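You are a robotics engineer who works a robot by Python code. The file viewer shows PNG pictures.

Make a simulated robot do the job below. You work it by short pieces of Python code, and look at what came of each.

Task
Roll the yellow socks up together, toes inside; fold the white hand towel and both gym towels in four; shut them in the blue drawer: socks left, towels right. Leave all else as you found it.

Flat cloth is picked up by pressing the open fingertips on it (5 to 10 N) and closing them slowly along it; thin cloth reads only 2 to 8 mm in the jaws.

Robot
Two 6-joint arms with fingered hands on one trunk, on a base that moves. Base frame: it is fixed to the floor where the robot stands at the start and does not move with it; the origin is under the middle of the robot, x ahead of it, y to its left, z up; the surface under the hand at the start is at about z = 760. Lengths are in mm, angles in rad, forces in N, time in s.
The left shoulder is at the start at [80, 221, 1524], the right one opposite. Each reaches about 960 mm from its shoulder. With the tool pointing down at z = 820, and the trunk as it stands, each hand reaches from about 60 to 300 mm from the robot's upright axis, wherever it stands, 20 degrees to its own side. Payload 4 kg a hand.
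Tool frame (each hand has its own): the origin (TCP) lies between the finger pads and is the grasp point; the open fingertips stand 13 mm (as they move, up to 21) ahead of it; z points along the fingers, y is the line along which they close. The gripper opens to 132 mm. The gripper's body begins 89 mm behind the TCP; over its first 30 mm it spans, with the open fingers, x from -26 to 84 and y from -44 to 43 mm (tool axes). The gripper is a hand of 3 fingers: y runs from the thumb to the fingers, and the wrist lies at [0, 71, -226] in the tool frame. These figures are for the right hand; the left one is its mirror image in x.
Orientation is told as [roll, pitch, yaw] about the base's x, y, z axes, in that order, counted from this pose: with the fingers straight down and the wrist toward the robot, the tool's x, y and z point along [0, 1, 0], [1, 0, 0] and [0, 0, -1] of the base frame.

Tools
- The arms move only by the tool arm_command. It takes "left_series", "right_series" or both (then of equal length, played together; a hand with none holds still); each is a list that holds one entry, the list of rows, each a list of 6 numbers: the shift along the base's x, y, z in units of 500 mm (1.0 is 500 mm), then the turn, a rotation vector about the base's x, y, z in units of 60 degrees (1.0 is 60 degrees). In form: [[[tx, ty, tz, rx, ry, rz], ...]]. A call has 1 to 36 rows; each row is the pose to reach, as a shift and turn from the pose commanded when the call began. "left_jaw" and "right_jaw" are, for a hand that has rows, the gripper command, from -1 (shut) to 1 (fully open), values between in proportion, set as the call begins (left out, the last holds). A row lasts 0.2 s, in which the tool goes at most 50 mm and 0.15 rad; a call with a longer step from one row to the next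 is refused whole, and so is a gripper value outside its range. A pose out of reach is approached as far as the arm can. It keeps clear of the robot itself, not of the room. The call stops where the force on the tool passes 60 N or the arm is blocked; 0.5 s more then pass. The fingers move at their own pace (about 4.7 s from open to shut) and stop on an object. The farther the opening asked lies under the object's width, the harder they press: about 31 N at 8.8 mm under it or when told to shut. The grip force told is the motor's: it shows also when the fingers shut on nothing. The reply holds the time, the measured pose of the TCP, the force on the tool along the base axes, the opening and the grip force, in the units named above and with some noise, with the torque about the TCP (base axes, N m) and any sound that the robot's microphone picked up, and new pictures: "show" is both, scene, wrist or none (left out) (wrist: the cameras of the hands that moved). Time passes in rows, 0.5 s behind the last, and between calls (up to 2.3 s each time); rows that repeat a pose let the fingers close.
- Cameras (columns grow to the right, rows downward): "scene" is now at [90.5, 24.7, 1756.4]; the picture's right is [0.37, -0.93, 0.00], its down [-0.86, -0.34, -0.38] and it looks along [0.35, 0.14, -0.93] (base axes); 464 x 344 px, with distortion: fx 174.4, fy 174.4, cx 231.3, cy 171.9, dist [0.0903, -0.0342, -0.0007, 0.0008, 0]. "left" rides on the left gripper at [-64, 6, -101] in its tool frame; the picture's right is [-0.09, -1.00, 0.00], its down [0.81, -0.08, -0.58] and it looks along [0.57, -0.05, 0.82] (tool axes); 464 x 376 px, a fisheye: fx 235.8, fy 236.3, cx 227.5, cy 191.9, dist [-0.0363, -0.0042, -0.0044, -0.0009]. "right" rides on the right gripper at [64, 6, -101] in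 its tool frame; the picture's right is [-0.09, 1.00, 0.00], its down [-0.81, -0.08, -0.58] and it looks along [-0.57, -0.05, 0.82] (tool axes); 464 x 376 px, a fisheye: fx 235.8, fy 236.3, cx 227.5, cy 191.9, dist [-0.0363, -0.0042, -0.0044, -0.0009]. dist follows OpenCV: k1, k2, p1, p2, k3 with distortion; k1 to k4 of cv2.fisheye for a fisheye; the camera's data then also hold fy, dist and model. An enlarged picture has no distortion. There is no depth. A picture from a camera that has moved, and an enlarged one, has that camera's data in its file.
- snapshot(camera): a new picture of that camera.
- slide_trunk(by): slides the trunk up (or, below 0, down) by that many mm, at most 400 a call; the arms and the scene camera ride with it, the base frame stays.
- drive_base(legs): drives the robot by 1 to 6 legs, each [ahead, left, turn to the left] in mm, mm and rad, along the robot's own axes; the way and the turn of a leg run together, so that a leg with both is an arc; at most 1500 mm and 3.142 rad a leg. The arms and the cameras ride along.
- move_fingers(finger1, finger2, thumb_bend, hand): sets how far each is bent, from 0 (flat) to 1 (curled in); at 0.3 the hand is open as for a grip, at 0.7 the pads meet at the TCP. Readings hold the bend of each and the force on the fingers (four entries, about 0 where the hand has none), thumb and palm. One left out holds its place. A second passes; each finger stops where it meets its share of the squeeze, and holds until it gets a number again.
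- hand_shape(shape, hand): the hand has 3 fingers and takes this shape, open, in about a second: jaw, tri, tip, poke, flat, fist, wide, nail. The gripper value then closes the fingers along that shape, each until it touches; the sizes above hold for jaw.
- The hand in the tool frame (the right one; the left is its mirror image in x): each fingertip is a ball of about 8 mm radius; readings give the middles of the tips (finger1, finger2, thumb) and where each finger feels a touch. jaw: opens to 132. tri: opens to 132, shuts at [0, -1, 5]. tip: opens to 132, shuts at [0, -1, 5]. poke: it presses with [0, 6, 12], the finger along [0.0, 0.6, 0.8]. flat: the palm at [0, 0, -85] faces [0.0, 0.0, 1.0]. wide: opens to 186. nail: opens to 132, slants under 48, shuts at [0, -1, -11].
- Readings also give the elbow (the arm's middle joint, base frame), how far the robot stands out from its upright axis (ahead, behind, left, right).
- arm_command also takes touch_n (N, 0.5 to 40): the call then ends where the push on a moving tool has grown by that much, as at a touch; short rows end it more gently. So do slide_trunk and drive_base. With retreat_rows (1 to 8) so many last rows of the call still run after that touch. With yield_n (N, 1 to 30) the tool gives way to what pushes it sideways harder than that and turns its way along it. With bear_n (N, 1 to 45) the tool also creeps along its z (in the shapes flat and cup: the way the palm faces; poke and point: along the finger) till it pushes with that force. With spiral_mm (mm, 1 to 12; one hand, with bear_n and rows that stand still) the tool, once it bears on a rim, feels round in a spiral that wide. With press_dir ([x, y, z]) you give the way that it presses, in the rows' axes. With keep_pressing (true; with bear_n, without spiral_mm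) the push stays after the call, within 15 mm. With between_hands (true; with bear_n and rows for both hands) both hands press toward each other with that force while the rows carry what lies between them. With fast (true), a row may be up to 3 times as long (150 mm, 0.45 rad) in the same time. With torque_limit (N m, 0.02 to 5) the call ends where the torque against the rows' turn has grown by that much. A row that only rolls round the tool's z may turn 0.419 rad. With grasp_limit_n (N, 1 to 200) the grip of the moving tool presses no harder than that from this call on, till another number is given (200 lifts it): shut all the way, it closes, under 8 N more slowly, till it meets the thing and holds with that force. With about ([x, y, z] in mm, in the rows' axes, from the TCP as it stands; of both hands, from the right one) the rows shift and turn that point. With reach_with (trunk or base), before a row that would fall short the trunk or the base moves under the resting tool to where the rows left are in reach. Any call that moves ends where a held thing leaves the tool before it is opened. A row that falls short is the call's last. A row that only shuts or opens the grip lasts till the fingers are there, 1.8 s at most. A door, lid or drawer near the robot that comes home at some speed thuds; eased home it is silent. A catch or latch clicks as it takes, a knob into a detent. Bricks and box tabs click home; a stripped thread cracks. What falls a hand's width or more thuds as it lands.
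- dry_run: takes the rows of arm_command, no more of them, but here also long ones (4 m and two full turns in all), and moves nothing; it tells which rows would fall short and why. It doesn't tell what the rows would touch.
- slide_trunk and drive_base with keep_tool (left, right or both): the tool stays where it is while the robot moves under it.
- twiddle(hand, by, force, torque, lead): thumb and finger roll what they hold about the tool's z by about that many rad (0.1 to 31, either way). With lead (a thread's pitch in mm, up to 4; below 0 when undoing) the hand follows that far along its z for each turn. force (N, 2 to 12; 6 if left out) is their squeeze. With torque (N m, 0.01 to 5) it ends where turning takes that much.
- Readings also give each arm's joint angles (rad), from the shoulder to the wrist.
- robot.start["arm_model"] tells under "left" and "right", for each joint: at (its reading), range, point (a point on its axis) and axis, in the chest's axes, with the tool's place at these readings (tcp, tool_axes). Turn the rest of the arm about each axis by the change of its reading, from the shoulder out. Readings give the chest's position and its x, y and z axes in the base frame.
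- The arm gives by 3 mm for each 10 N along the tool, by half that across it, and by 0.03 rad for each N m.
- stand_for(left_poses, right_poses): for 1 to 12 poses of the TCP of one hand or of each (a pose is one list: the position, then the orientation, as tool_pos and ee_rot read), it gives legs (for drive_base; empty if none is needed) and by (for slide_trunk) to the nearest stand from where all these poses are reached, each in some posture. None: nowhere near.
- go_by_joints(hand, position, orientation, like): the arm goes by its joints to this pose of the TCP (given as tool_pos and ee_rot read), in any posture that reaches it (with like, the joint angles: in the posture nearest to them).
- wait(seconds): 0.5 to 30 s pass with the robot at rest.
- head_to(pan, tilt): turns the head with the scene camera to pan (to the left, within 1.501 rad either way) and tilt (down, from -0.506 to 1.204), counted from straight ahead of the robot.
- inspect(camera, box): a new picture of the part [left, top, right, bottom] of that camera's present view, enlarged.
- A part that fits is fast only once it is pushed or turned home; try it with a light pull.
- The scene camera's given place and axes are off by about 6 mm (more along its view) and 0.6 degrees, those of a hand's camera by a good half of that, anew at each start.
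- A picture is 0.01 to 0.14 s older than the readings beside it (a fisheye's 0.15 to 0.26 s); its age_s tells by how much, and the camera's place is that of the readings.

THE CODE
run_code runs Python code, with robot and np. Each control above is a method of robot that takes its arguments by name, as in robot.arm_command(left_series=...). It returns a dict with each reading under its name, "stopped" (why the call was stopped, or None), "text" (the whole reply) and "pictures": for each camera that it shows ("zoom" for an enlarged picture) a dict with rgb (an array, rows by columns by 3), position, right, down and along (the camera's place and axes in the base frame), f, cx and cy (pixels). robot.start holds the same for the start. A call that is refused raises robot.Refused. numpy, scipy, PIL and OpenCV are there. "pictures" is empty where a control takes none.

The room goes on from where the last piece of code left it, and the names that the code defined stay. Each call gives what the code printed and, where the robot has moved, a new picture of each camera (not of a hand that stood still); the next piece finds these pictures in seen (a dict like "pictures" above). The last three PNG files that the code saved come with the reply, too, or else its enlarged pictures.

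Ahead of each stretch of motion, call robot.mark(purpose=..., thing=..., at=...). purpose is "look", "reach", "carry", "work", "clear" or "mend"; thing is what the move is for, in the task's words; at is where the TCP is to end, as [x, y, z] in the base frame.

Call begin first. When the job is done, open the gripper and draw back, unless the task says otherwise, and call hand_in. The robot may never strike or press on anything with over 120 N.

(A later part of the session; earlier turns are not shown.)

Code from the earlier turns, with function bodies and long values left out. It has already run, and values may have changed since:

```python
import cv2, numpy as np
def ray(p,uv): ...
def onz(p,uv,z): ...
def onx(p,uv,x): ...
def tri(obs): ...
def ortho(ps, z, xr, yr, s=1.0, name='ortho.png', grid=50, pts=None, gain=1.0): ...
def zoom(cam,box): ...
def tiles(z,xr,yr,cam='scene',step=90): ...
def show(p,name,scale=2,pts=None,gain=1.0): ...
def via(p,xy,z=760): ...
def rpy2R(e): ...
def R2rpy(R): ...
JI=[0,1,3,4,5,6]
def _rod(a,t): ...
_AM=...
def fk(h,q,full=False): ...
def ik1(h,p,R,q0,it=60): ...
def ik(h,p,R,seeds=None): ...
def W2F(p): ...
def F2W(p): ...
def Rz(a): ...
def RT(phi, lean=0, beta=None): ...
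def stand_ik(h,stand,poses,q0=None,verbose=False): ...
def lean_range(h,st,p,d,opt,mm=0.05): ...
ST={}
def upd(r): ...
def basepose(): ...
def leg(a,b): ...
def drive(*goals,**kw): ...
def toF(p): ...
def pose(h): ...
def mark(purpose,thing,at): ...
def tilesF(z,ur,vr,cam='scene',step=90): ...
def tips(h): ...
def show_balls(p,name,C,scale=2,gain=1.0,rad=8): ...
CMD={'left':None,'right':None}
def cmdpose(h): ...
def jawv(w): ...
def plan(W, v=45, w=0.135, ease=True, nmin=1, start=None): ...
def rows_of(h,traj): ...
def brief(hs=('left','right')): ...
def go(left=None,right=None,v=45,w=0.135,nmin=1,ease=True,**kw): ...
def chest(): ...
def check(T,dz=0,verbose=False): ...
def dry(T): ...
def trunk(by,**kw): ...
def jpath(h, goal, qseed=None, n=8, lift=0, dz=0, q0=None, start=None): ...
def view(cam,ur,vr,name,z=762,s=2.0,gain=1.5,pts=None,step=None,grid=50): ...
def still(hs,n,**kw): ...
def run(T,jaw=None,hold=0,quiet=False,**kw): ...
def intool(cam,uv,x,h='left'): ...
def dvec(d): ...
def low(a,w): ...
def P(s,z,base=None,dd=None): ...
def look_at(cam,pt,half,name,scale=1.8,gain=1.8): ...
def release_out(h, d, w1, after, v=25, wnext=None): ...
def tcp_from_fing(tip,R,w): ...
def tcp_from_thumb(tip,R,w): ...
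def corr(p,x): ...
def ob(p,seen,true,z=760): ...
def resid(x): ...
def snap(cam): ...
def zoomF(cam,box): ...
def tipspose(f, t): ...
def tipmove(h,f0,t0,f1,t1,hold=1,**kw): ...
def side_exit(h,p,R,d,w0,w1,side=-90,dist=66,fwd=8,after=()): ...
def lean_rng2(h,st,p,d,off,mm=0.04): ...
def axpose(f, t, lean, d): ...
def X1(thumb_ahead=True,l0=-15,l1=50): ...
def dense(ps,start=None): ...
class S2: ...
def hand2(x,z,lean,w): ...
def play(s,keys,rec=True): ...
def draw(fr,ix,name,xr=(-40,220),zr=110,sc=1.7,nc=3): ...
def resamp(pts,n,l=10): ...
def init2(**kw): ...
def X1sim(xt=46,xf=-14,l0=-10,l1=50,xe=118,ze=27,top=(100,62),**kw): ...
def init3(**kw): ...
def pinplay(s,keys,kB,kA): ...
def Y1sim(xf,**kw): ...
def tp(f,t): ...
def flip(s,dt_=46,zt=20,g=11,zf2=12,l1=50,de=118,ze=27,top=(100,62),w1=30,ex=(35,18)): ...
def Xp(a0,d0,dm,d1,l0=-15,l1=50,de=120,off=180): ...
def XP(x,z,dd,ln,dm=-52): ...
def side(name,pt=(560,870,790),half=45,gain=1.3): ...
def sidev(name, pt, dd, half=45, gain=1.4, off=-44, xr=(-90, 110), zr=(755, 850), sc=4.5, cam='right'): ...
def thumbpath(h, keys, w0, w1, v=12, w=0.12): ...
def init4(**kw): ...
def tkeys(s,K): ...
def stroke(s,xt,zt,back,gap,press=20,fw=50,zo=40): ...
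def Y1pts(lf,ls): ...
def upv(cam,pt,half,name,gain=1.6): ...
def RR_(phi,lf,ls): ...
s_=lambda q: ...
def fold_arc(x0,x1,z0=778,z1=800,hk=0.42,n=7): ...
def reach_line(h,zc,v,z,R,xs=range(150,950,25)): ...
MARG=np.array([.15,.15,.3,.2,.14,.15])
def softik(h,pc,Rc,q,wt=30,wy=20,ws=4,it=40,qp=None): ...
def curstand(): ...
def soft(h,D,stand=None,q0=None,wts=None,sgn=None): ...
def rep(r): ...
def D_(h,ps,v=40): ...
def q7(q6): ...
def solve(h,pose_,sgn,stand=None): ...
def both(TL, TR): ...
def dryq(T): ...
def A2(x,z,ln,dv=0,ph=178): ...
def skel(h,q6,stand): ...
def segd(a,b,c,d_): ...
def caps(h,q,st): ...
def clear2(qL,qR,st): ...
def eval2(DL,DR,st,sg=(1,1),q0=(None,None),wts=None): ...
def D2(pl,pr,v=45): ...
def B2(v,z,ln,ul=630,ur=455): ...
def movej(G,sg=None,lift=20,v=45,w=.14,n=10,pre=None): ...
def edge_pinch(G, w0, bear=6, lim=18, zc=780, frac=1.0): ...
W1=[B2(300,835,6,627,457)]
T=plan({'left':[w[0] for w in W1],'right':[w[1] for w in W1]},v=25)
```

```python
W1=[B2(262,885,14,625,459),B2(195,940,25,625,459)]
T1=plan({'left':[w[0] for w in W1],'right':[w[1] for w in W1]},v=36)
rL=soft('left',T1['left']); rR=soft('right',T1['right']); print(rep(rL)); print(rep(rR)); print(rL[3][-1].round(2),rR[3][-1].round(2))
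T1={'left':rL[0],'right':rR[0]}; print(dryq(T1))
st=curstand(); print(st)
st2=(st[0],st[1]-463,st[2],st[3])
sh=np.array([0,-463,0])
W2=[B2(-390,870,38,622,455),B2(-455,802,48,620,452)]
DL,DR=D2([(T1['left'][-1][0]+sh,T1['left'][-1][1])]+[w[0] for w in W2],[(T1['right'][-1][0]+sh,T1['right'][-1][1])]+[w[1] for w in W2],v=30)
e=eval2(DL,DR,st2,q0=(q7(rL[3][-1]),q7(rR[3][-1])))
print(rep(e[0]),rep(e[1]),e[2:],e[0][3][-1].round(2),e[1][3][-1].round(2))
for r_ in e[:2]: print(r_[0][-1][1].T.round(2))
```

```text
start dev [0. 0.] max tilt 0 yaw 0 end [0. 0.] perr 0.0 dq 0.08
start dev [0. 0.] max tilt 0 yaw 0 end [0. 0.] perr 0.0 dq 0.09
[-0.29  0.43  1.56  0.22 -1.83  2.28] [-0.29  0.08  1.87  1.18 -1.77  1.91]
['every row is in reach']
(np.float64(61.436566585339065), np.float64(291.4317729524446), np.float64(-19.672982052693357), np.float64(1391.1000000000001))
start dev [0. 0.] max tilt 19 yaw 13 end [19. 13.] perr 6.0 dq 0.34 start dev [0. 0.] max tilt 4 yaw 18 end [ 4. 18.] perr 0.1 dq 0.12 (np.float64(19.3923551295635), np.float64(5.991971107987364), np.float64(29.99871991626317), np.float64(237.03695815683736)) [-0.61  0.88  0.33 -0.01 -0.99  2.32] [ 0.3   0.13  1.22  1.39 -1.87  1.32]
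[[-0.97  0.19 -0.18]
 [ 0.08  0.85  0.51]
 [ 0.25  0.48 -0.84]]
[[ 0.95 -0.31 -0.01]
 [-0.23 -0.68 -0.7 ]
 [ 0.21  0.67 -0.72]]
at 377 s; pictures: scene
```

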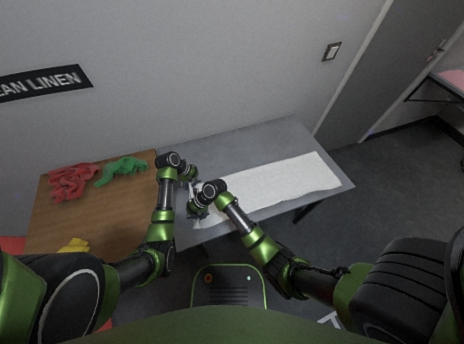

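```python
for dv,du,dz,dpsi in [(-463,0,-40,0),(-463,0,-80,0),(-500,0,0,0),(-500,0,-40,0),(-530,0,0,0),(-530,0,-40,0),(-500,40,0,0),(-500,60,0,0)]:
    st2=(st[0]+du,st[1]+dv,st[2]+dpsi,st[3]+dz); sh=np.array([du,dv,dz])
    DL,DR=D2([(T1['left'][-1][0]+sh,T1['left'][-1][1])]+[w[0] for w in W2],[(T1['right'][-1][0]+sh,T1['right'][-1][1])]+[w[1] for w in W2],v=30)
    e=eval2(DL,DR,st2,q0=(q7(rL[3][-1]),q7(rR[3][-1])))
    print((dv,du,dz,dpsi),e[0][1][-1].round(),e[1][1][-1].round(),np.round(e[2:],1),e[0][3][-1].round(2),e[1][3][-1].round(2))
print(_AM['left']['rg'][JI],_AM['right']['rg'][JI],MARG)
```

```text
(-463, 0, -40, 0) [16. 11.] [ 3. 20.] [ 19.5   0.3  30.  237. ] [-0.62  0.94  0.33 -0.03 -1.1   2.36] [ 0.3   0.09  1.39  1.45 -1.87  1.46]
(-463, 0, -80, 0) [12.  8.] [ 2. 21.] [ 20.6   0.2  30.  237. ] [-0.62  1.    0.33 -0.05 -1.22  2.41] [ 0.31  0.06  1.53  1.5  -1.87  1.58]
(-500, 0, 0, 0) [13.  9.] [ 3. 13.] [ 13.4   5.9  30.  237. ] [-0.58  0.88  0.33 -0.04 -1.08  2.37] [ 0.21  0.12  1.23  1.41 -1.87  1.32]
(-500, 0, -40, 0) [10.  7.] [ 2. 15.] [ 14.7   0.2  30.  237. ] [-0.59  0.93  0.33 -0.06 -1.19  2.4 ] [ 0.22  0.08  1.4   1.46 -1.87  1.45]
(-530, 0, 0, 0) [10.  7.] [2. 9.] [ 10.1   0.2  30.  237. ] [-0.56  0.87  0.33 -0.06 -1.13  2.38] [ 0.14  0.12  1.22  1.42 -1.87  1.31]
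(-530, 0, -40, 0) [6. 4.] [ 2. 11.] [ 10.5   0.1  30.  237. ] [-0.56  0.92  0.33 -0.07 -1.26  2.43] [ 0.15  0.08  1.39  1.47 -1.87  1.45]
(-500, 40, 0, 0) [10.  6.] [ 4. 17.] [ 17.    0.2  30.  236.6] [-0.63  0.87  0.33 -0.05 -1.14  2.46] [ 0.28 -0.02  1.4   1.4  -1.87  1.35]
(-500, 60, 0, 0) [8. 5.] [ 5. 19.] [ 19.1   0.1  30.  227.5] [-0.66  0.87  0.33 -0.06 -1.17  2.51] [ 0.32 -0.08  1.47  1.39 -1.87  1.36]
[[-1.87  1.87]
 [-1.15  2.16]
 [ 0.03  2.57]
 [-2.86  2.86]
 [-2.01  2.01]
 [-3.    3.  ]] [[-1.87  1.87]
 [-1.15  2.16]
 [ 0.03  2.57]
 [-2.86  2.86]
 [-2.01  2.01]
 [-3.    3.  ]] [0.15 0.15 0.3  0.2  0.14 0.15]
at 377 s; pictures: none, as the robot has not moved
```

```python
r=run(T1)
b=basepose(); print(b)
r=drive((b[0]+2,b[1]-530,b[2])); CMD['left']=CMD['right']=None
brief()
ps=view('scene',(350,750),(-560,200),'top.png',s=1.6,gain=1.0,pts=np.r_[tips('left'),tips('right')])
```

```text
left p [624.9 195.4 939.6] y [0.   0.91 0.42] z [ 0.    0.42 -0.91] F [-2.3  1.3 -1.1] w 3.7 g 18.1 tipz [936.3 937.6 932.3] ff [0.0, 0.0, 0.0, 0.0, 0.0, 0.0] q [-0.3   0.43  1.58  0.22 -1.84  2.28]
  right p [458.4 195.4 939.2] y [-0.   -0.9  -0.43] z [-0.    0.43 -0.9 ] F [ 0.7 -0.8 -0.7] w 1.2 g 17.3 tipz [931.6 931.8 940.1] ff [0.0, 0.0, 0.1, 0.0, 0.1, 0.0] q [-0.29  0.08  1.88  1.18 -1.77  1.91]
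(np.float64(55.92335832420879), np.float64(288.2248219597719), np.float64(-19.672982052693357))
drive [[ 180.31 -498.39    0.  ]] stopped None -> [  62.7 -235.1  -19.8]
  left p [ 630.  -331.9  939.1] y [0.   0.9  0.43] z [ 0.    0.43 -0.9 ] F [-2.   1.1 -1.3] w 3.7 g 18.4 tipz [935.8 937.1 931.8] ff [0.0, 0.0, 0.1, 0.0, 0.0, 0.0] q [-0.3   0.43  1.58  0.22 -1.84  2.28]
  right p [ 463.7 -331.7  938.7] y [-0.01 -0.9  -0.43] z [ 0.    0.43 -0.9 ] F [ 0.9 -0.9 -0.5] w 1.2 g 18.2 tipz [931.1 931.3 939.6] ff [0.0, 0.0, 0.1, 0.0, 0.1, 0.0] q [-0.29  0.08  1.88  1.18 -1.77  1.91]
at 383 s; pictures: scene, right, left, top.png
```

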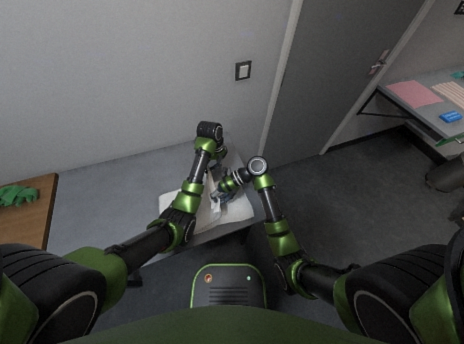

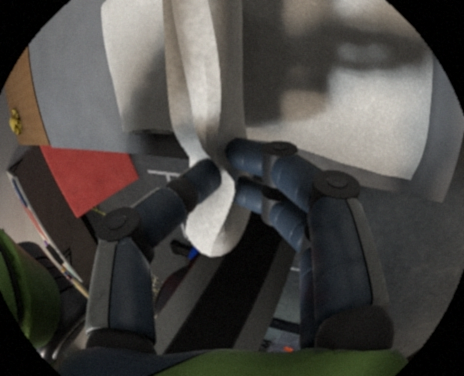

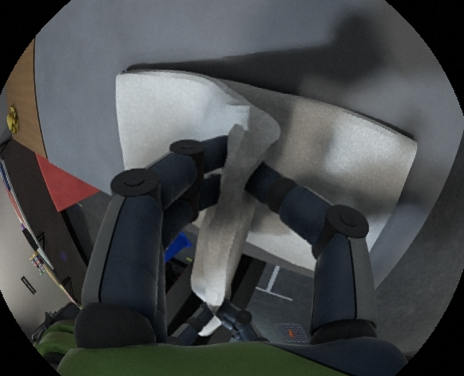

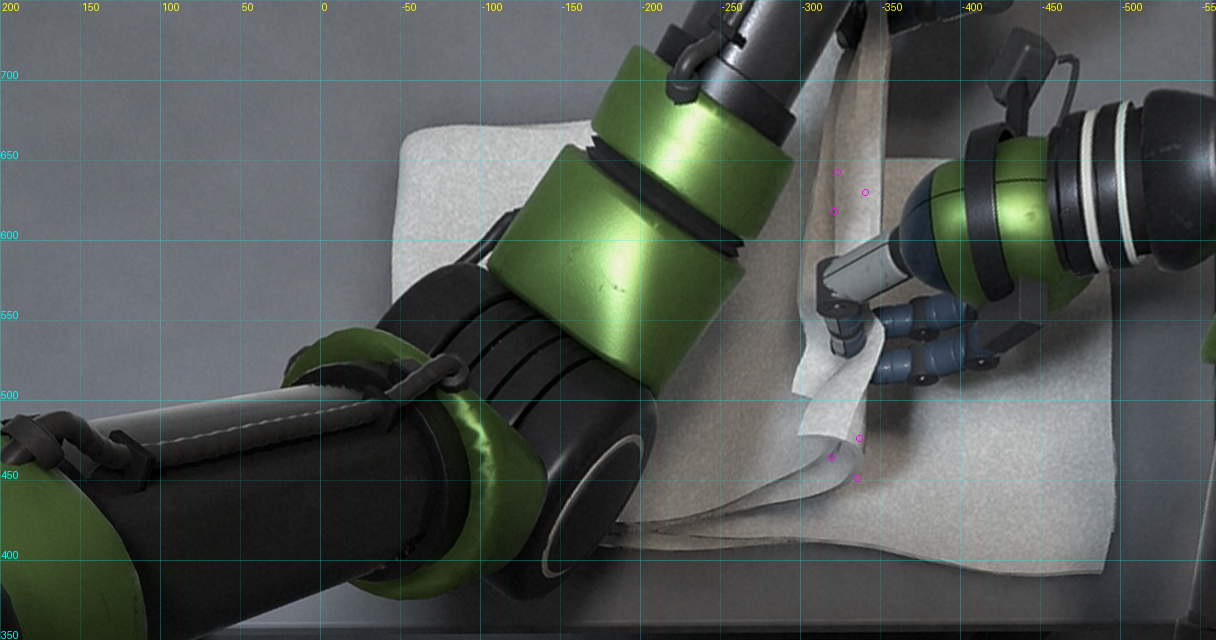

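```python
look_at('scene',(540,-325,925),28,'s.png',2,1.1)
look_at('left',(560,-325,925),110,'l.png',2,1.2); look_at('right',(490,-325,925),110,'r.png',2,1.2)
```

```text
at 383 s; pictures: s.png, l.png, r.png
```

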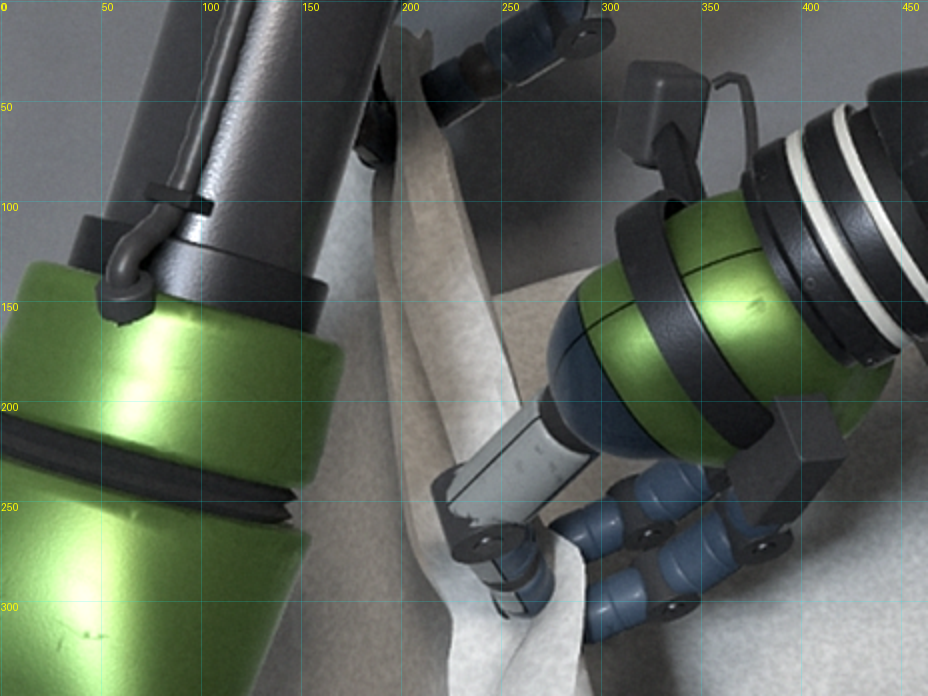

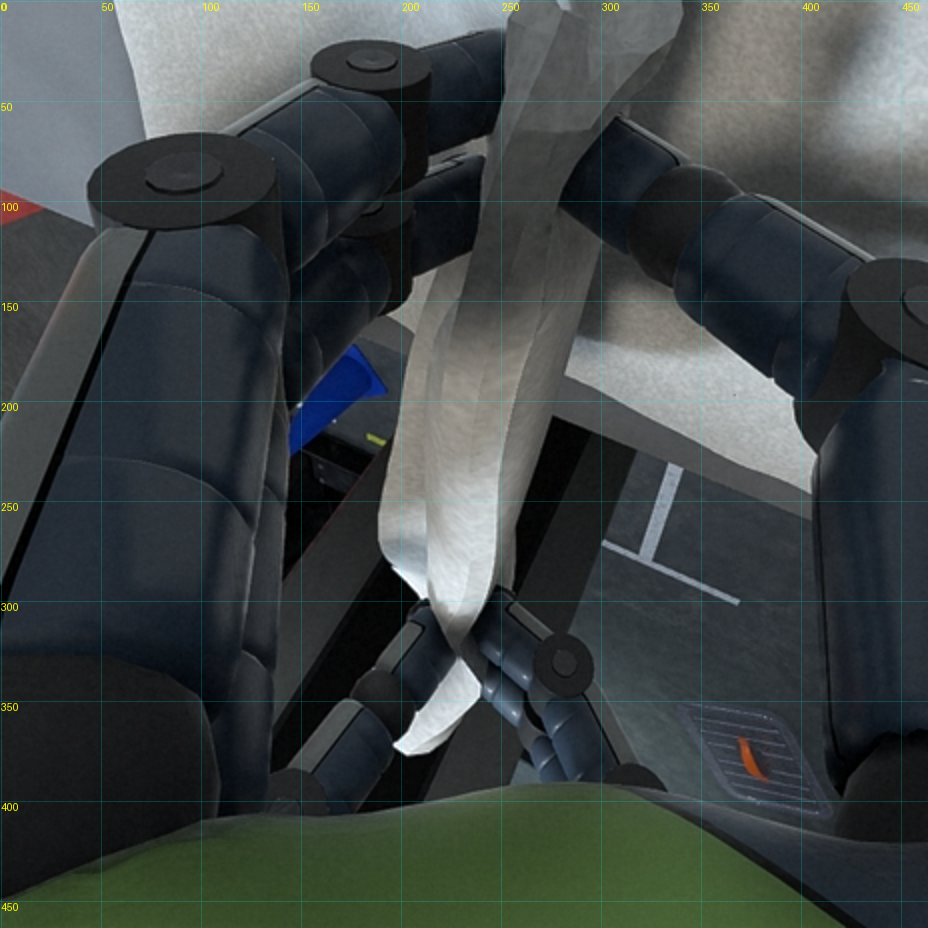

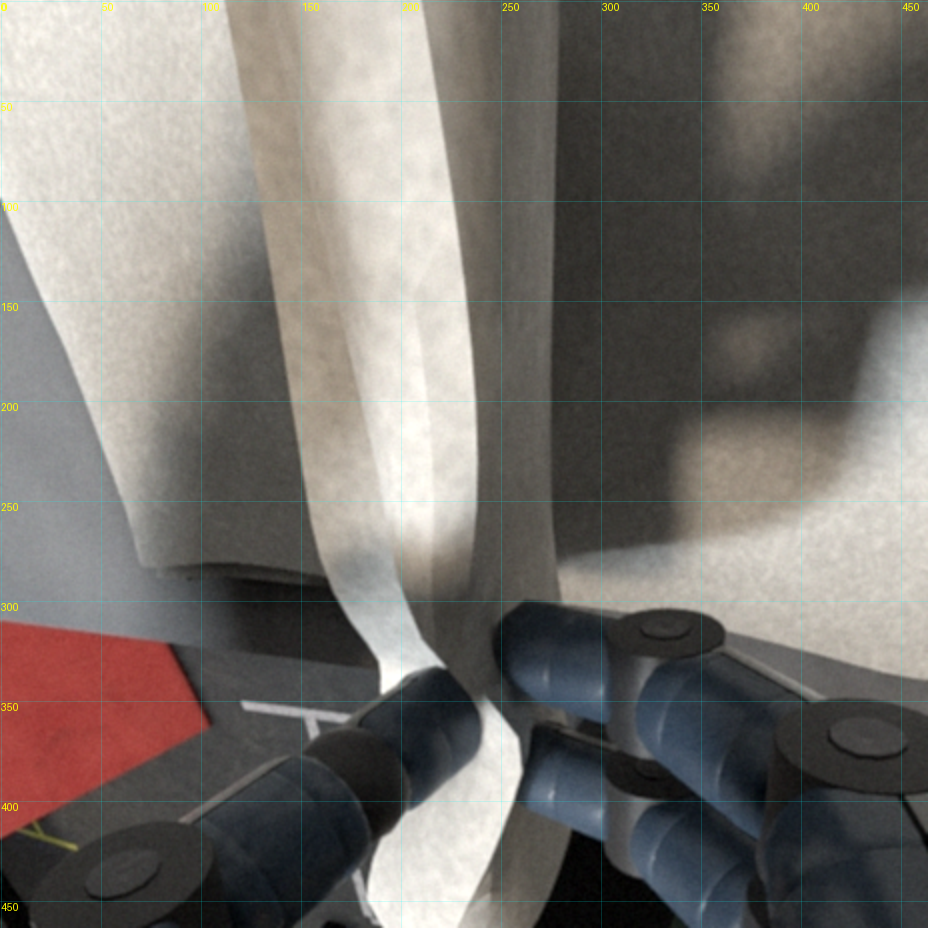

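```python
W2=[B2(-392,872,38,624,457),B2(-446,806,48,620,453)]
T2=plan({'left':[w[0] for w in W2],'right':[w[1] for w in W2]},v=26)
rL=soft('left',T2['left']); rR=soft('right',T2['right']); print(rep(rL)); print(rep(rR))
T2={'left':rL[0],'right':rR[0]}; d_=dryq(T2); print(d_)
if 'every row' in d_[0]:
    r=run(T2)
    ps=view('scene',(350,750),(-560,50),'top.png',s=1.8,gain=1.0,z=772,pts=np.r_[tips('left'),tips('right')])
    view('left',(500,720),(-560,-360),'l.png',z=770,s=3,gain=1.0); view('right',(350,570),(-560,-360),'r.png',z=770,s=3,gain=1.0)
```

```text
start dev [0. 0.] max tilt 8 yaw 5 end [8. 5.] perr 0.1 dq 0.27
start dev [0. 0.] max tilt 2 yaw 9 end [2. 9.] perr 0.0 dq 0.10
['every row is in reach']
  left p [ 620.2 -446.1  805.2] y [0.02 0.75 0.66] z [ 0.11  0.65 -0.75] F [-2.9  2.7 -0.9] w 3.7 g 17.8 tipz [806.3 805.2 796.3] ff [0.0, 0.0, 0.0, 0.0, 0.0, 0.0] q [-0.56  0.85  0.39 -0.07 -1.2   2.41]
  right p [ 452.8 -446.2  806.1] y [-0.11 -0.68 -0.72] z [ 0.11  0.71 -0.69] F [ 1.1 -1.  -1.5] w 1.2 g 17.9 tipz [799.  797.7 811.2] ff [0.1, 0.0, 0.0, 0.1, 0.0, 0.0] q [ 0.14  0.1   1.26  1.43 -1.88  1.33]
at 385 s; pictures: scene, right, left, top.png, l.png, r.png
```

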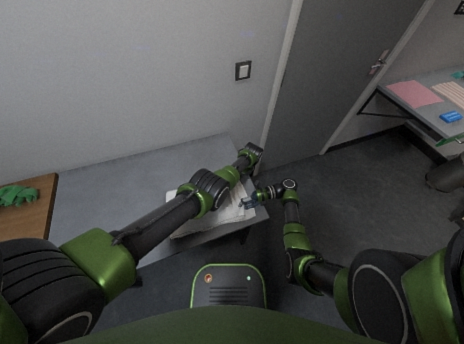

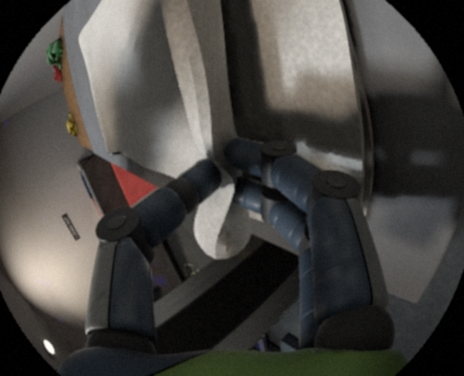

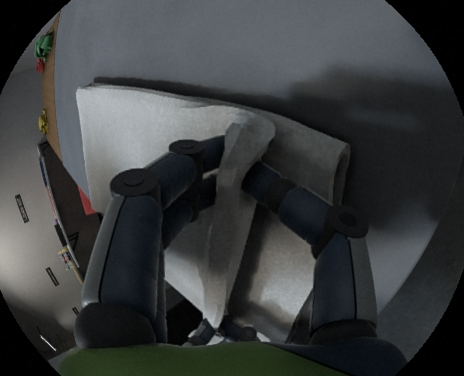

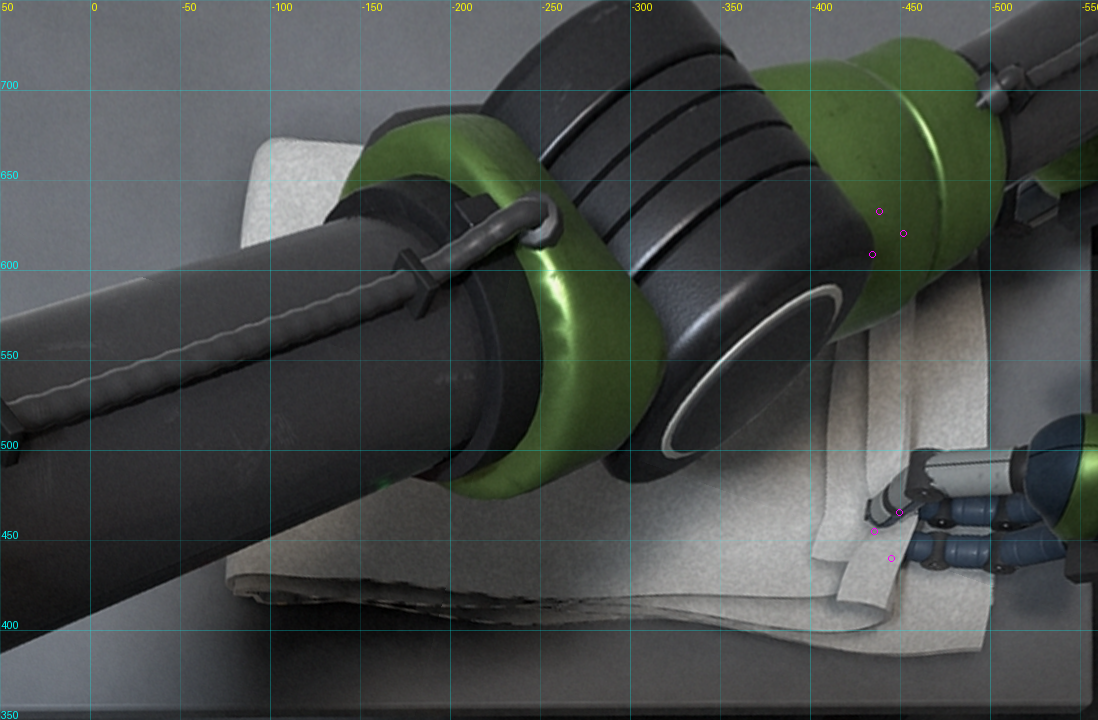

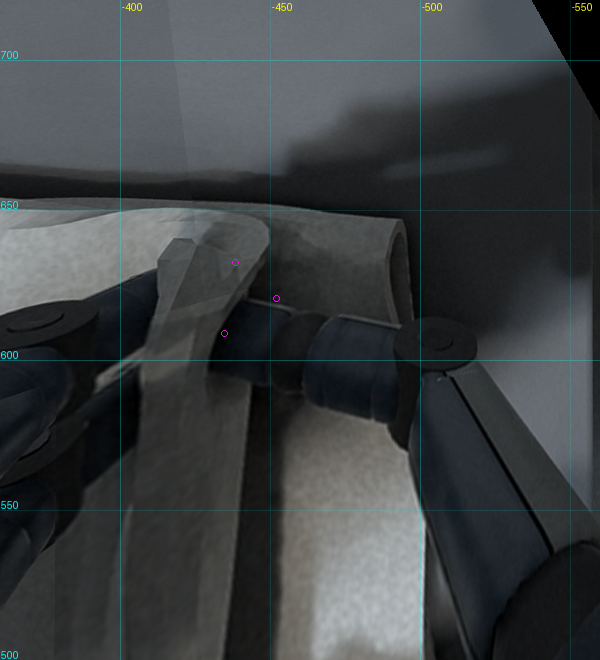

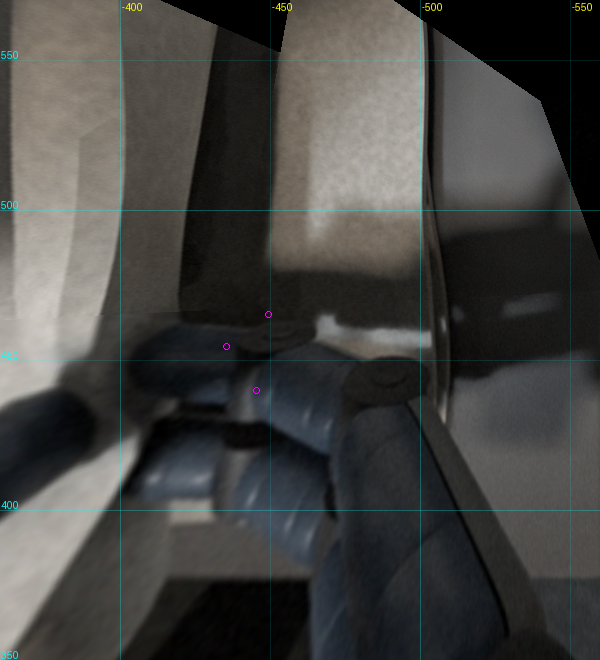

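```python
pL,RL=cmdpose('left'); pR,RRt=cmdpose('right')
w1=36
oL=pL+[0,3,-6]+RL[:,1]*(w1-4)/2; oR=pR+[0,2,-7]-RRt[:,1]*(w1-1)/2
print(oL,oR)
WL=[(oL+[-3,-35,2],RL),(oL+[-10,-75,14],RL),(oL+[-25,-90,60],RL)]
WR=[(oR+[0,-35,2],RRt),(oR+[0,-75,14],RRt),(oR+[-10,-95,60],RRt)]
DL,DR=D2([(oL,RL)]+WL,[(oR,RRt)]+WR,v=25)
for dz in (0,-30,-60):
    st=curstand(); st=(st[0],st[1],st[2],st[3]+dz)
    e=eval2(DL,DR,st,q0=(ST['left_joint angles'],ST['right_joint angles']))
    print(dz,e[0][1].round().T,e[0][2].round(),e[1][1][-1].round(),np.round(e[2:],1),e[0][3][-1].round(2),e[1][3][-1].round(2))
```

```text
[ 620.34 -430.93  810.49] [ 454.94 -432.    811.59]
0 [[ 1.  0.  2.  4.  6.  5.  4.  2.]
 [-1.  0.  1.  3.  4.  4.  2.  2.]] [0. 0. 0. 0. 0. 0. 0. 0.] [ 2. 14.] [ 13.5   0.1  27.8 260.4] [-0.65  0.98  0.33 -0.06 -1.24  2.47] [ 0.34  0.03  1.55  1.47 -1.87  1.56]
-30 [[ 1.  0.  1.  2.  3.  3.  1.  0.]
 [-1.  0.  1.  1.  2.  2.  1. -0.]] [0. 0. 0. 0. 0. 0. 0. 0.] [ 1. 14.] [ 14.1   0.1  31.2 257.5] [-0.65  1.01  0.34 -0.07 -1.33  2.5 ] [ 0.35  0.02  1.64  1.5  -1.87  1.65]
-60 [[ 1.  0.  0.  1.  1.  0.  0.  0.]
 [-1.  0.  0.  1.  1.  0. -0. -0.]] [0. 0. 0. 0. 0. 0. 0. 0.] [ 1. 15.] [ 14.5   0.1  31.2 255. ] [-0.65  0.95  0.56 -0.07 -1.49  2.49] [ 0.35  0.02  1.72  1.54 -1.87  1.74]
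at 385 s; pictures: none, as the robot has not moved
```

```python
mark('clear','white hand towel',(595,-520,870))
n=6
To={'left':[(pL+(oL-pL)*(i+1)/n,RL) for i in range(n)],'right':[(pR+(oR-pR)*(i+1)/n,RRt) for i in range(n)]}
T={'left':To['left']+soft('left',DL[1:])[0],'right':To['right']+soft('right',DR[1:])[0]}
d_=dryq(T); print(d_)
if 'every row' in d_[0]:
    r=run(T,jaw={'left':w1,'right':w1})
    ps=view('scene',(350,750),(-560,50),'top.png',s=1.8,gain=1.0,z=772,pts=np.r_[tips('left'),tips('right')])
    view('left',(350,720),(-560,-260),'l.png',z=775,s=2,gain=1.0); view('right',(350,720),(-560,-260),'r.png',z=775,s=2,gain=1.0)
```

```text
['every row is in reach']
  left p [ 595.5 -522.   869.8] y [0.03 0.78 0.62] z [ 0.15  0.61 -0.77] F [-0.5  1.9 -1.6] w 36.2 g 0.1 tipz [882.7 880.5 850.2] ff [0.1, 0.0, 0.0, 0.1, 0.0, 0.0] q [-0.66  0.94  0.42 -0.07 -1.28  2.47]
  right p [ 445.1 -526.5  871.9] y [-0.28 -0.66 -0.7 ] z [ 0.26  0.65 -0.71] F [ 0.  -0.9 -1.7] w 36.7 g 0.1 tipz [850.3 850.1 888.8] ff [0.1, 0.0, 0.0, 0.1, 0.0, 0.0] q [ 0.35  0.03  1.56  1.47 -1.87  1.56]
at 389 s; pictures: scene, right, left, top.png, l.png, r.png
```

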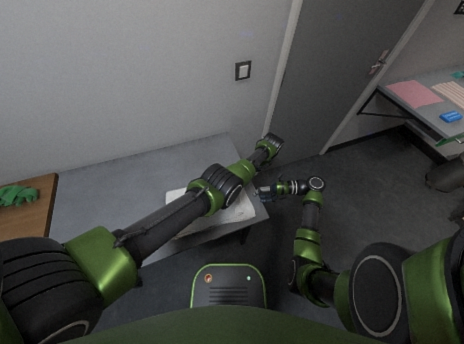

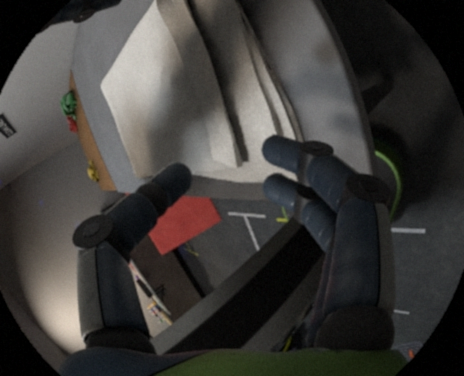

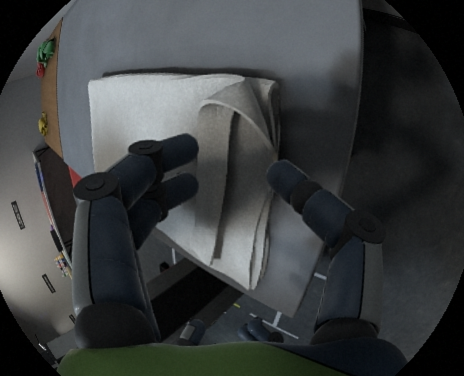

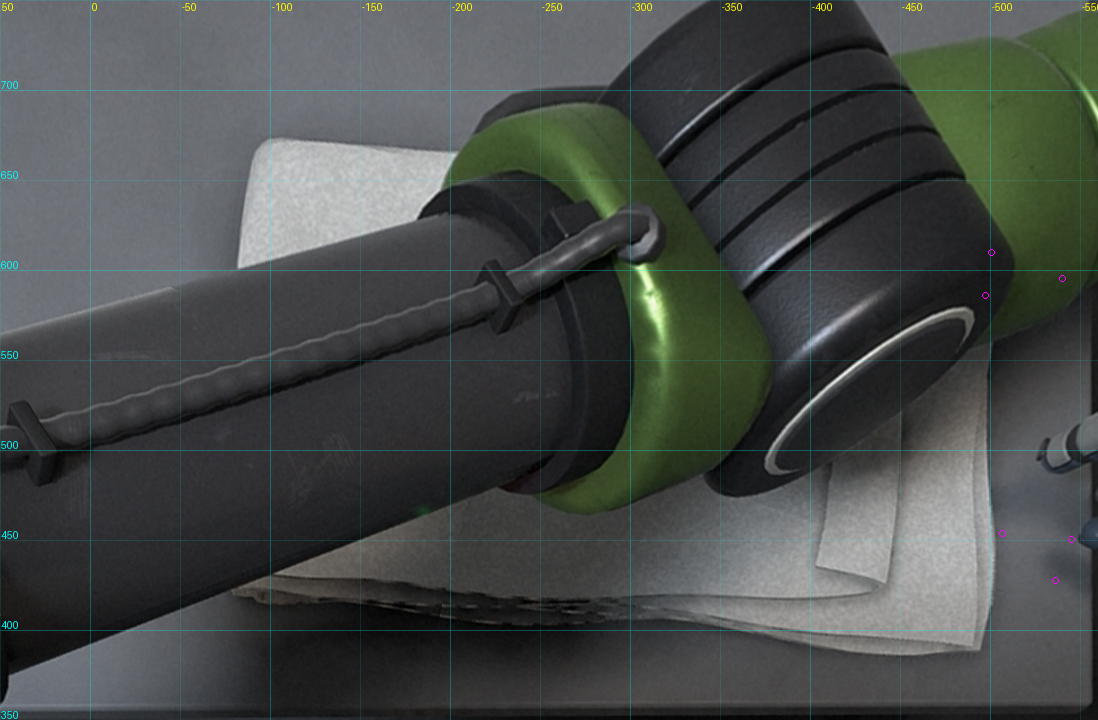

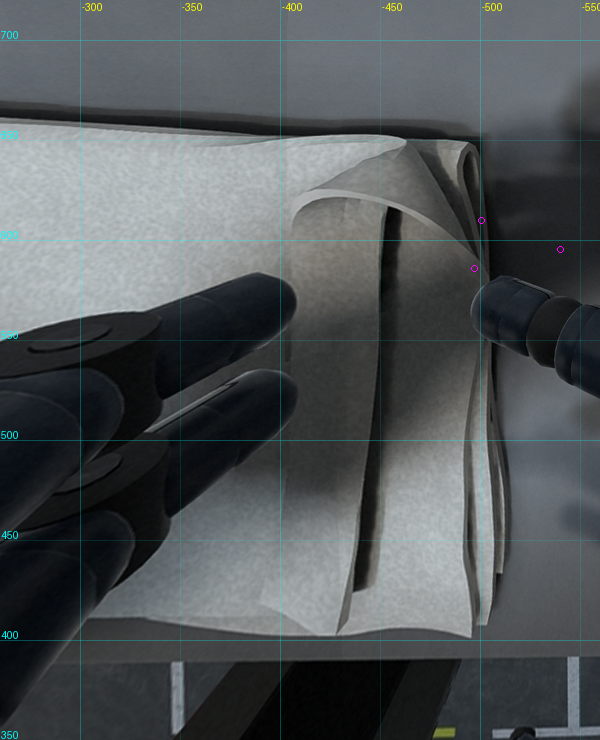

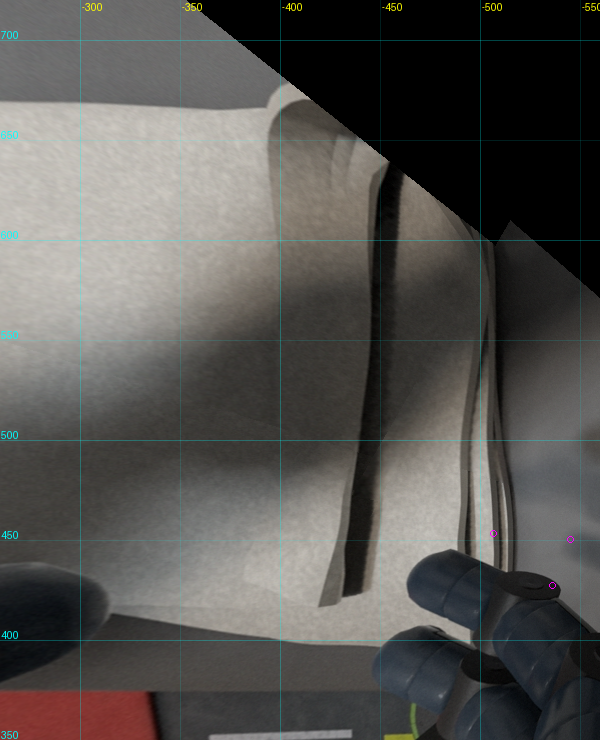

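```python
pl=snap('left'); pr=snap('right'); psn=snap('scene')
print(tri([via(psn,(436,-403),772),via(pl,(419,-389),775),via(pr,(437,-382),775)]))
print(tri([via(psn,(427,-442),772),via(pl,(403,-428),775),via(pr,(417,-419),775)]))
print(tri([via(psn,(392,-489),772),via(pl,(401,-495),775)]))
z1=look_at('left',(590,-440,785),60,'l.png',2,1.5); z2=look_at('right',(540,-430,785),80,'r.png',2,1.5)
```

```text
(array([ 435.14, -400.84,  786.59]), [3.5989698589442454, 1.847547410965038, 5.001423258465201])
(array([ 421.93, -438.92,  789.79]), [0.5735452373658795, 1.4673573420585113, 1.3814705176274429])
(array([ 392.66, -490.83,  768.28]), [0.9667693181773463, 0.966769318177489])
at 389 s; pictures: l.png, r.png
```

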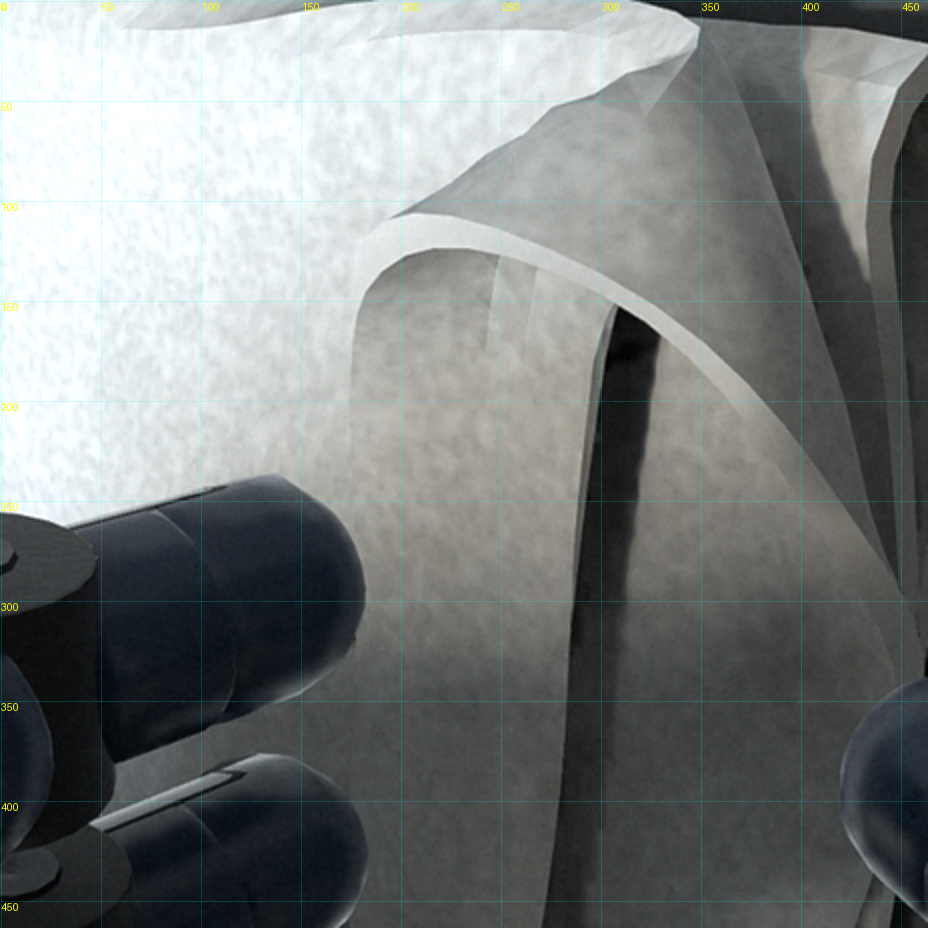

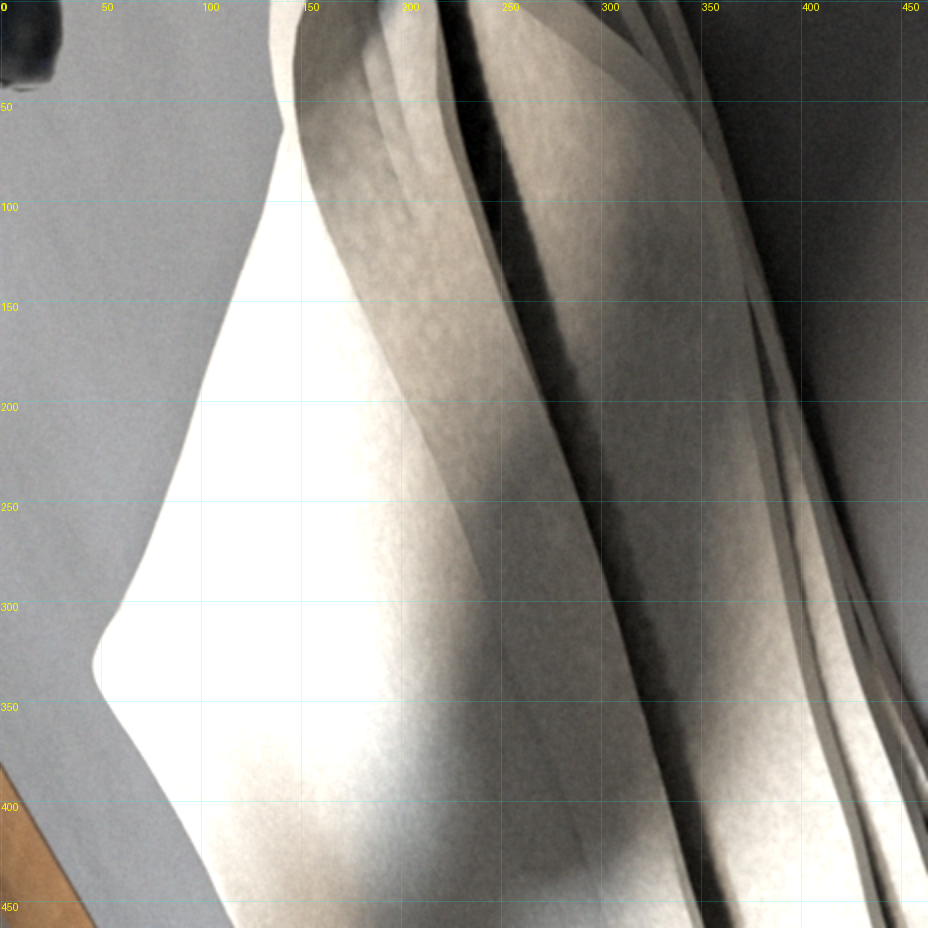

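```python
def at_tip(tip,R,w,dig):
    # TCP so that digit (+1 fingers, -1 thumb) has its tip at tip
    return np.array(tip,float)-R@np.array([0,dig*(w/2+8),4.5]),R
wB=58
RLb=RT(90,16,90); RRb=RT(-90,16,90)
keys=[(-385,835),(-378,800),(-388,786.5),(-440,787),(-480,791),(-505,812)]
WL=[at_tip((606,v,z),RLb,wB,1) for v,z in keys]; WR=[at_tip((462,v,z),RRb,wB,-1) for v,z in keys]
Ta=plan({'left':WL[:3],'right':WR[:3]},v=35)
Tb=plan({'left':WL[3:],'right':WR[3:]},v=16,start={'left':WL[2],'right':WR[2]})
e=eval2(Ta['left']+Tb['left'],Ta['right']+Tb['right'],curstand(),q0=(ST['left_joint angles'],ST['right_joint angles']))
print(rep(e[0]),'|',rep(e[1]),np.round(e[2:],1),e[0][3][-1].round(2),e[1][3][-1].round(2))
T={'left':e[0][0],'right':e[1][0]}; print(len(T['left']),dryq(T))
for (p,R) in T['left'][:12]: print((p+R@np.array([0,-37,4.5])).round(),(p+R@np.array([0,37,4.5])).round())
```

```text
start dev [ 1. -1.] max tilt 1 yaw 1 end [0. 0.] perr 0.0 dq 0.31 | start dev [ 0. -0.] max tilt 0 yaw 0 end [0. 0.] perr 0.0 dq 0.13 [  0.8   0.    8.1 224.9] [-0.38  0.42  1.14  0.84 -0.98  2.03] [-0.17  0.07  1.73  0.43 -1.86  1.5 ]
20 ['every row is in reach']
[ 596. -540.  845.] [ 598. -480.  889.]
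[ 598. -527.  848.] [ 600. -463.  885.]
[ 600. -515.  851.] [ 602. -447.  879.]
[ 601. -504.  853.] [ 604. -433.  874.]
[ 603. -493.  855.] [ 605. -421.  868.]
[ 604. -483.  856.] [ 606. -409.  861.]
[ 605. -474.  857.] [ 606. -400.  853.]
[ 606. -465.  856.] [ 606. -392.  844.]
[ 606. -455.  854.] [ 606. -384.  834.]
[ 606. -449.  820.] [ 606. -378.  800.]
[ 606. -459.  807.] [ 606. -388.  787.]
[ 606. -467.  807.] [ 606. -396.  787.]
at 389 s; pictures: scene
```

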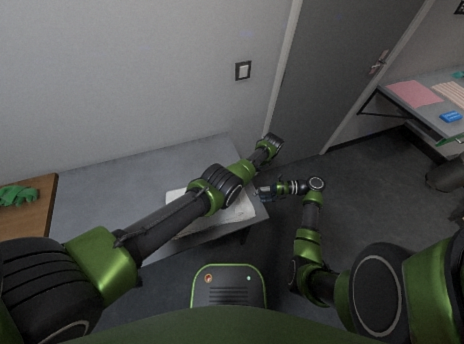

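```python
WL=[at_tip((609,v,z),RLb,wB,1) for v,z in keys]; WR=[at_tip((449,v,z),RRb,wB,-1) for v,z in keys]
Ta=plan({'left':WL[:3],'right':WR[:3]},v=28)
Tb=plan({'left':WL[3:],'right':WR[3:]},v=16,start={'left':WL[2],'right':WR[2]})
e=eval2(Ta['left']+Tb['left'],Ta['right']+Tb['right'],curstand(),q0=(ST['left_joint angles'],ST['right_joint angles']))
T={'left':e[0][0],'right':e[1][0]}; d_=dryq(T); print(np.round(e[2:],1),d_)
if 'every row' in d_[0]:
    mark('mend','white hand towel',WL[-1][0])
    r=run(T,jaw={'left':wB,'right':wB})
    ps=view('scene',(350,750),(-560,50),'top.png',s=1.8,gain=1.0,z=772,pts=np.r_[tips('left'),tips('right')])
```

```text
[  0.8   0.   23.9 223.5] ['every row is in reach']
  left p [ 608.7 -538.8  826.1] y [-0.    0.96 -0.28] z [ 0.   -0.28 -0.96] F [-2.2 -1.  -0.6] w 57.6 g 0.1 tipz [811.5 811.7 832.6] ff [0.1, 0.0, 0.0, 0.1, 0.1, 0.1] q [-0.39  0.42  1.15  0.84 -0.98  2.03]
  right p [ 449.3 -537.8  826.8] y [-0.   -0.96  0.28] z [-0.   -0.28 -0.96] F [0.4 0.2 0.2] w 57.8 g 0.1 tipz [831.8 832.9 812.4] ff [0.0, 0.0, 0.0, 0.1, 0.1, 0.0] q [-0.16  0.03  1.79  0.43 -1.87  1.5 ]
at 394 s; pictures: scene, right, left, top.png
```

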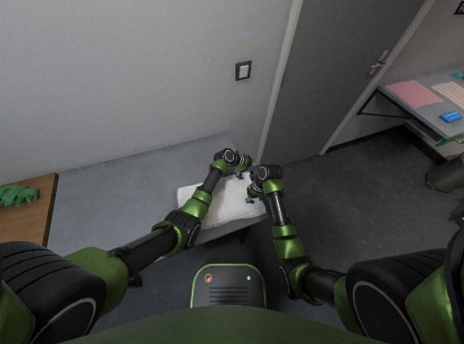

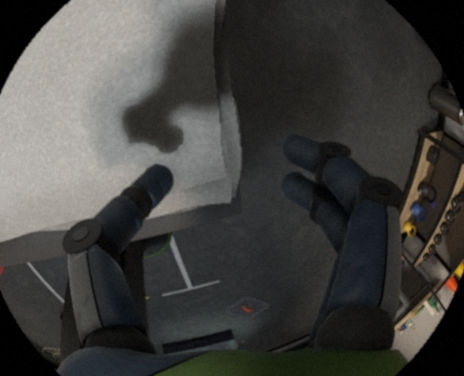

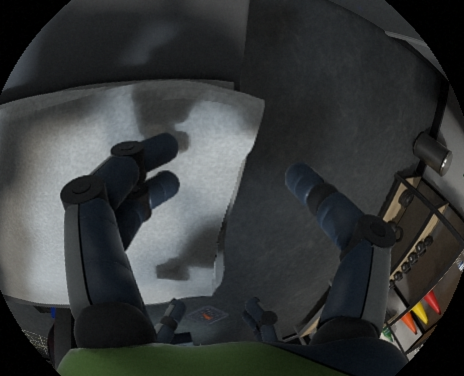

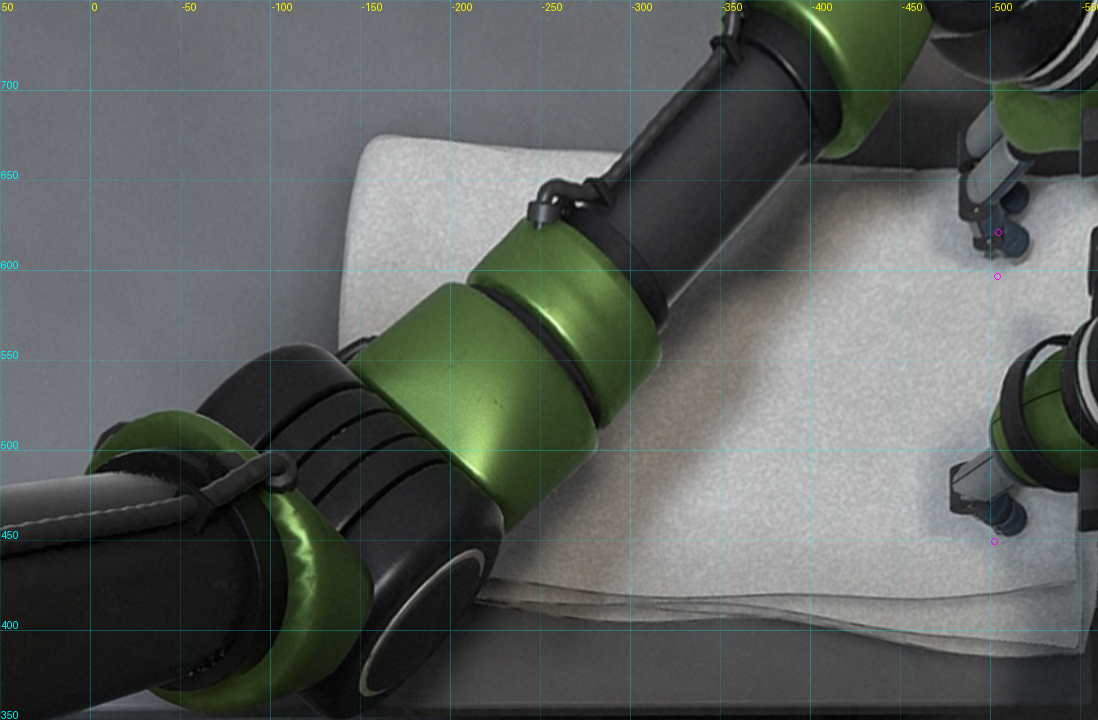

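```python
def rel(a,l,z,phi,lean=0,beta=None,st=None):
    u,v,psi=(st or basepose())[:3]
    return np.array([u,v,0])+Rz(psi)@np.array([a,l,0])+[0,0,z],RT(phi+psi,lean,None if beta is None else beta+psi)
G={'left':rel(400,270,940,135,10,180),'right':rel(400,-270,940,225,10,180)}
for h in G: print(h,G[h][0].round(),[np.round(x,2) for x in solve(h,G[h],1)])
T=movej(G,lift=30); print(len(T['left']),dryq(T))
print(np.array([p for p,_ in T['left']]).round()[:5],np.array([p for p,_ in T['right']]).round()[:5])
```

```text
left [ 531. -117.  940.] [array([ 0.47, -0.18,  2.27,  0.84, -1.78,  2.09]), array([6.91, 7.26]), np.float64(0.17)]
right [ 347. -625.  940.] [array([ 0.46, -0.17,  2.27,  0.84, -1.78,  2.09]), array([ 7.18, -7.52]), np.float64(0.17)]
goal off left [6.91 7.26] 0.16566677345513262
goal off right [ 7.18 -7.52] 0.17128874362651528
12 ['every row is in reach']
[[ 617. -520.  832.]
 [ 629. -481.  845.]
 [ 637. -441.  857.]
 [ 641. -400.  869.]
 [ 641. -359.  881.]] [[ 445. -545.  834.]
 [ 438. -556.  848.]
 [ 429. -568.  864.]
 [ 420. -578.  878.]
 [ 410. -588.  891.]]
at 394 s; pictures: scene
```

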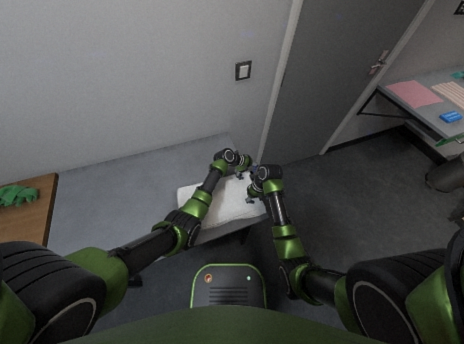

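```python
G={'left':rel(440,270,930,135),'right':rel(440,-250,930,225)}
T=movej(G,lift=30); d_=dryq(T); print(len(T['left']),d_)
if 'every row' in d_[0]:
    mark('clear','white hand towel',G['left'][0])
    r=run(T,jaw={'left':45,'right':45})
    ps=view('scene',(350,720),(-600,-80),'top.png',s=2,gain=1.0,z=772)
    WT=snap('scene')
```

```text
11 ['every row is in reach']
  left p [ 567.7 -128.9  929.9] y [-0.42  0.91  0.  ] z [-0.  0. -1.] F [-1.2 -0.5 -0.2] w 45.7 g 0.0 tipz [925.  925.  926.1] ff [0.0, 0.1, 0.1, 0.0, 0.0, 0.0] q [ 0.31 -0.08  2.18  0.61 -1.71  2.26]
  right p [ 392.2 -618.5  929.7] y [-0.9  -0.43  0.  ] z [-0.  0. -1.] F [0.  0.1 0.1] w 44.9 g 0.2 tipz [924.9 924.7 925.3] ff [0.0, 0.0, 0.1, 0.1, 0.0, 0.0] q [ 0.26 -0.09  2.19  0.59 -1.68  2.3 ]
at 398 s; pictures: scene, right, left, top.png
```

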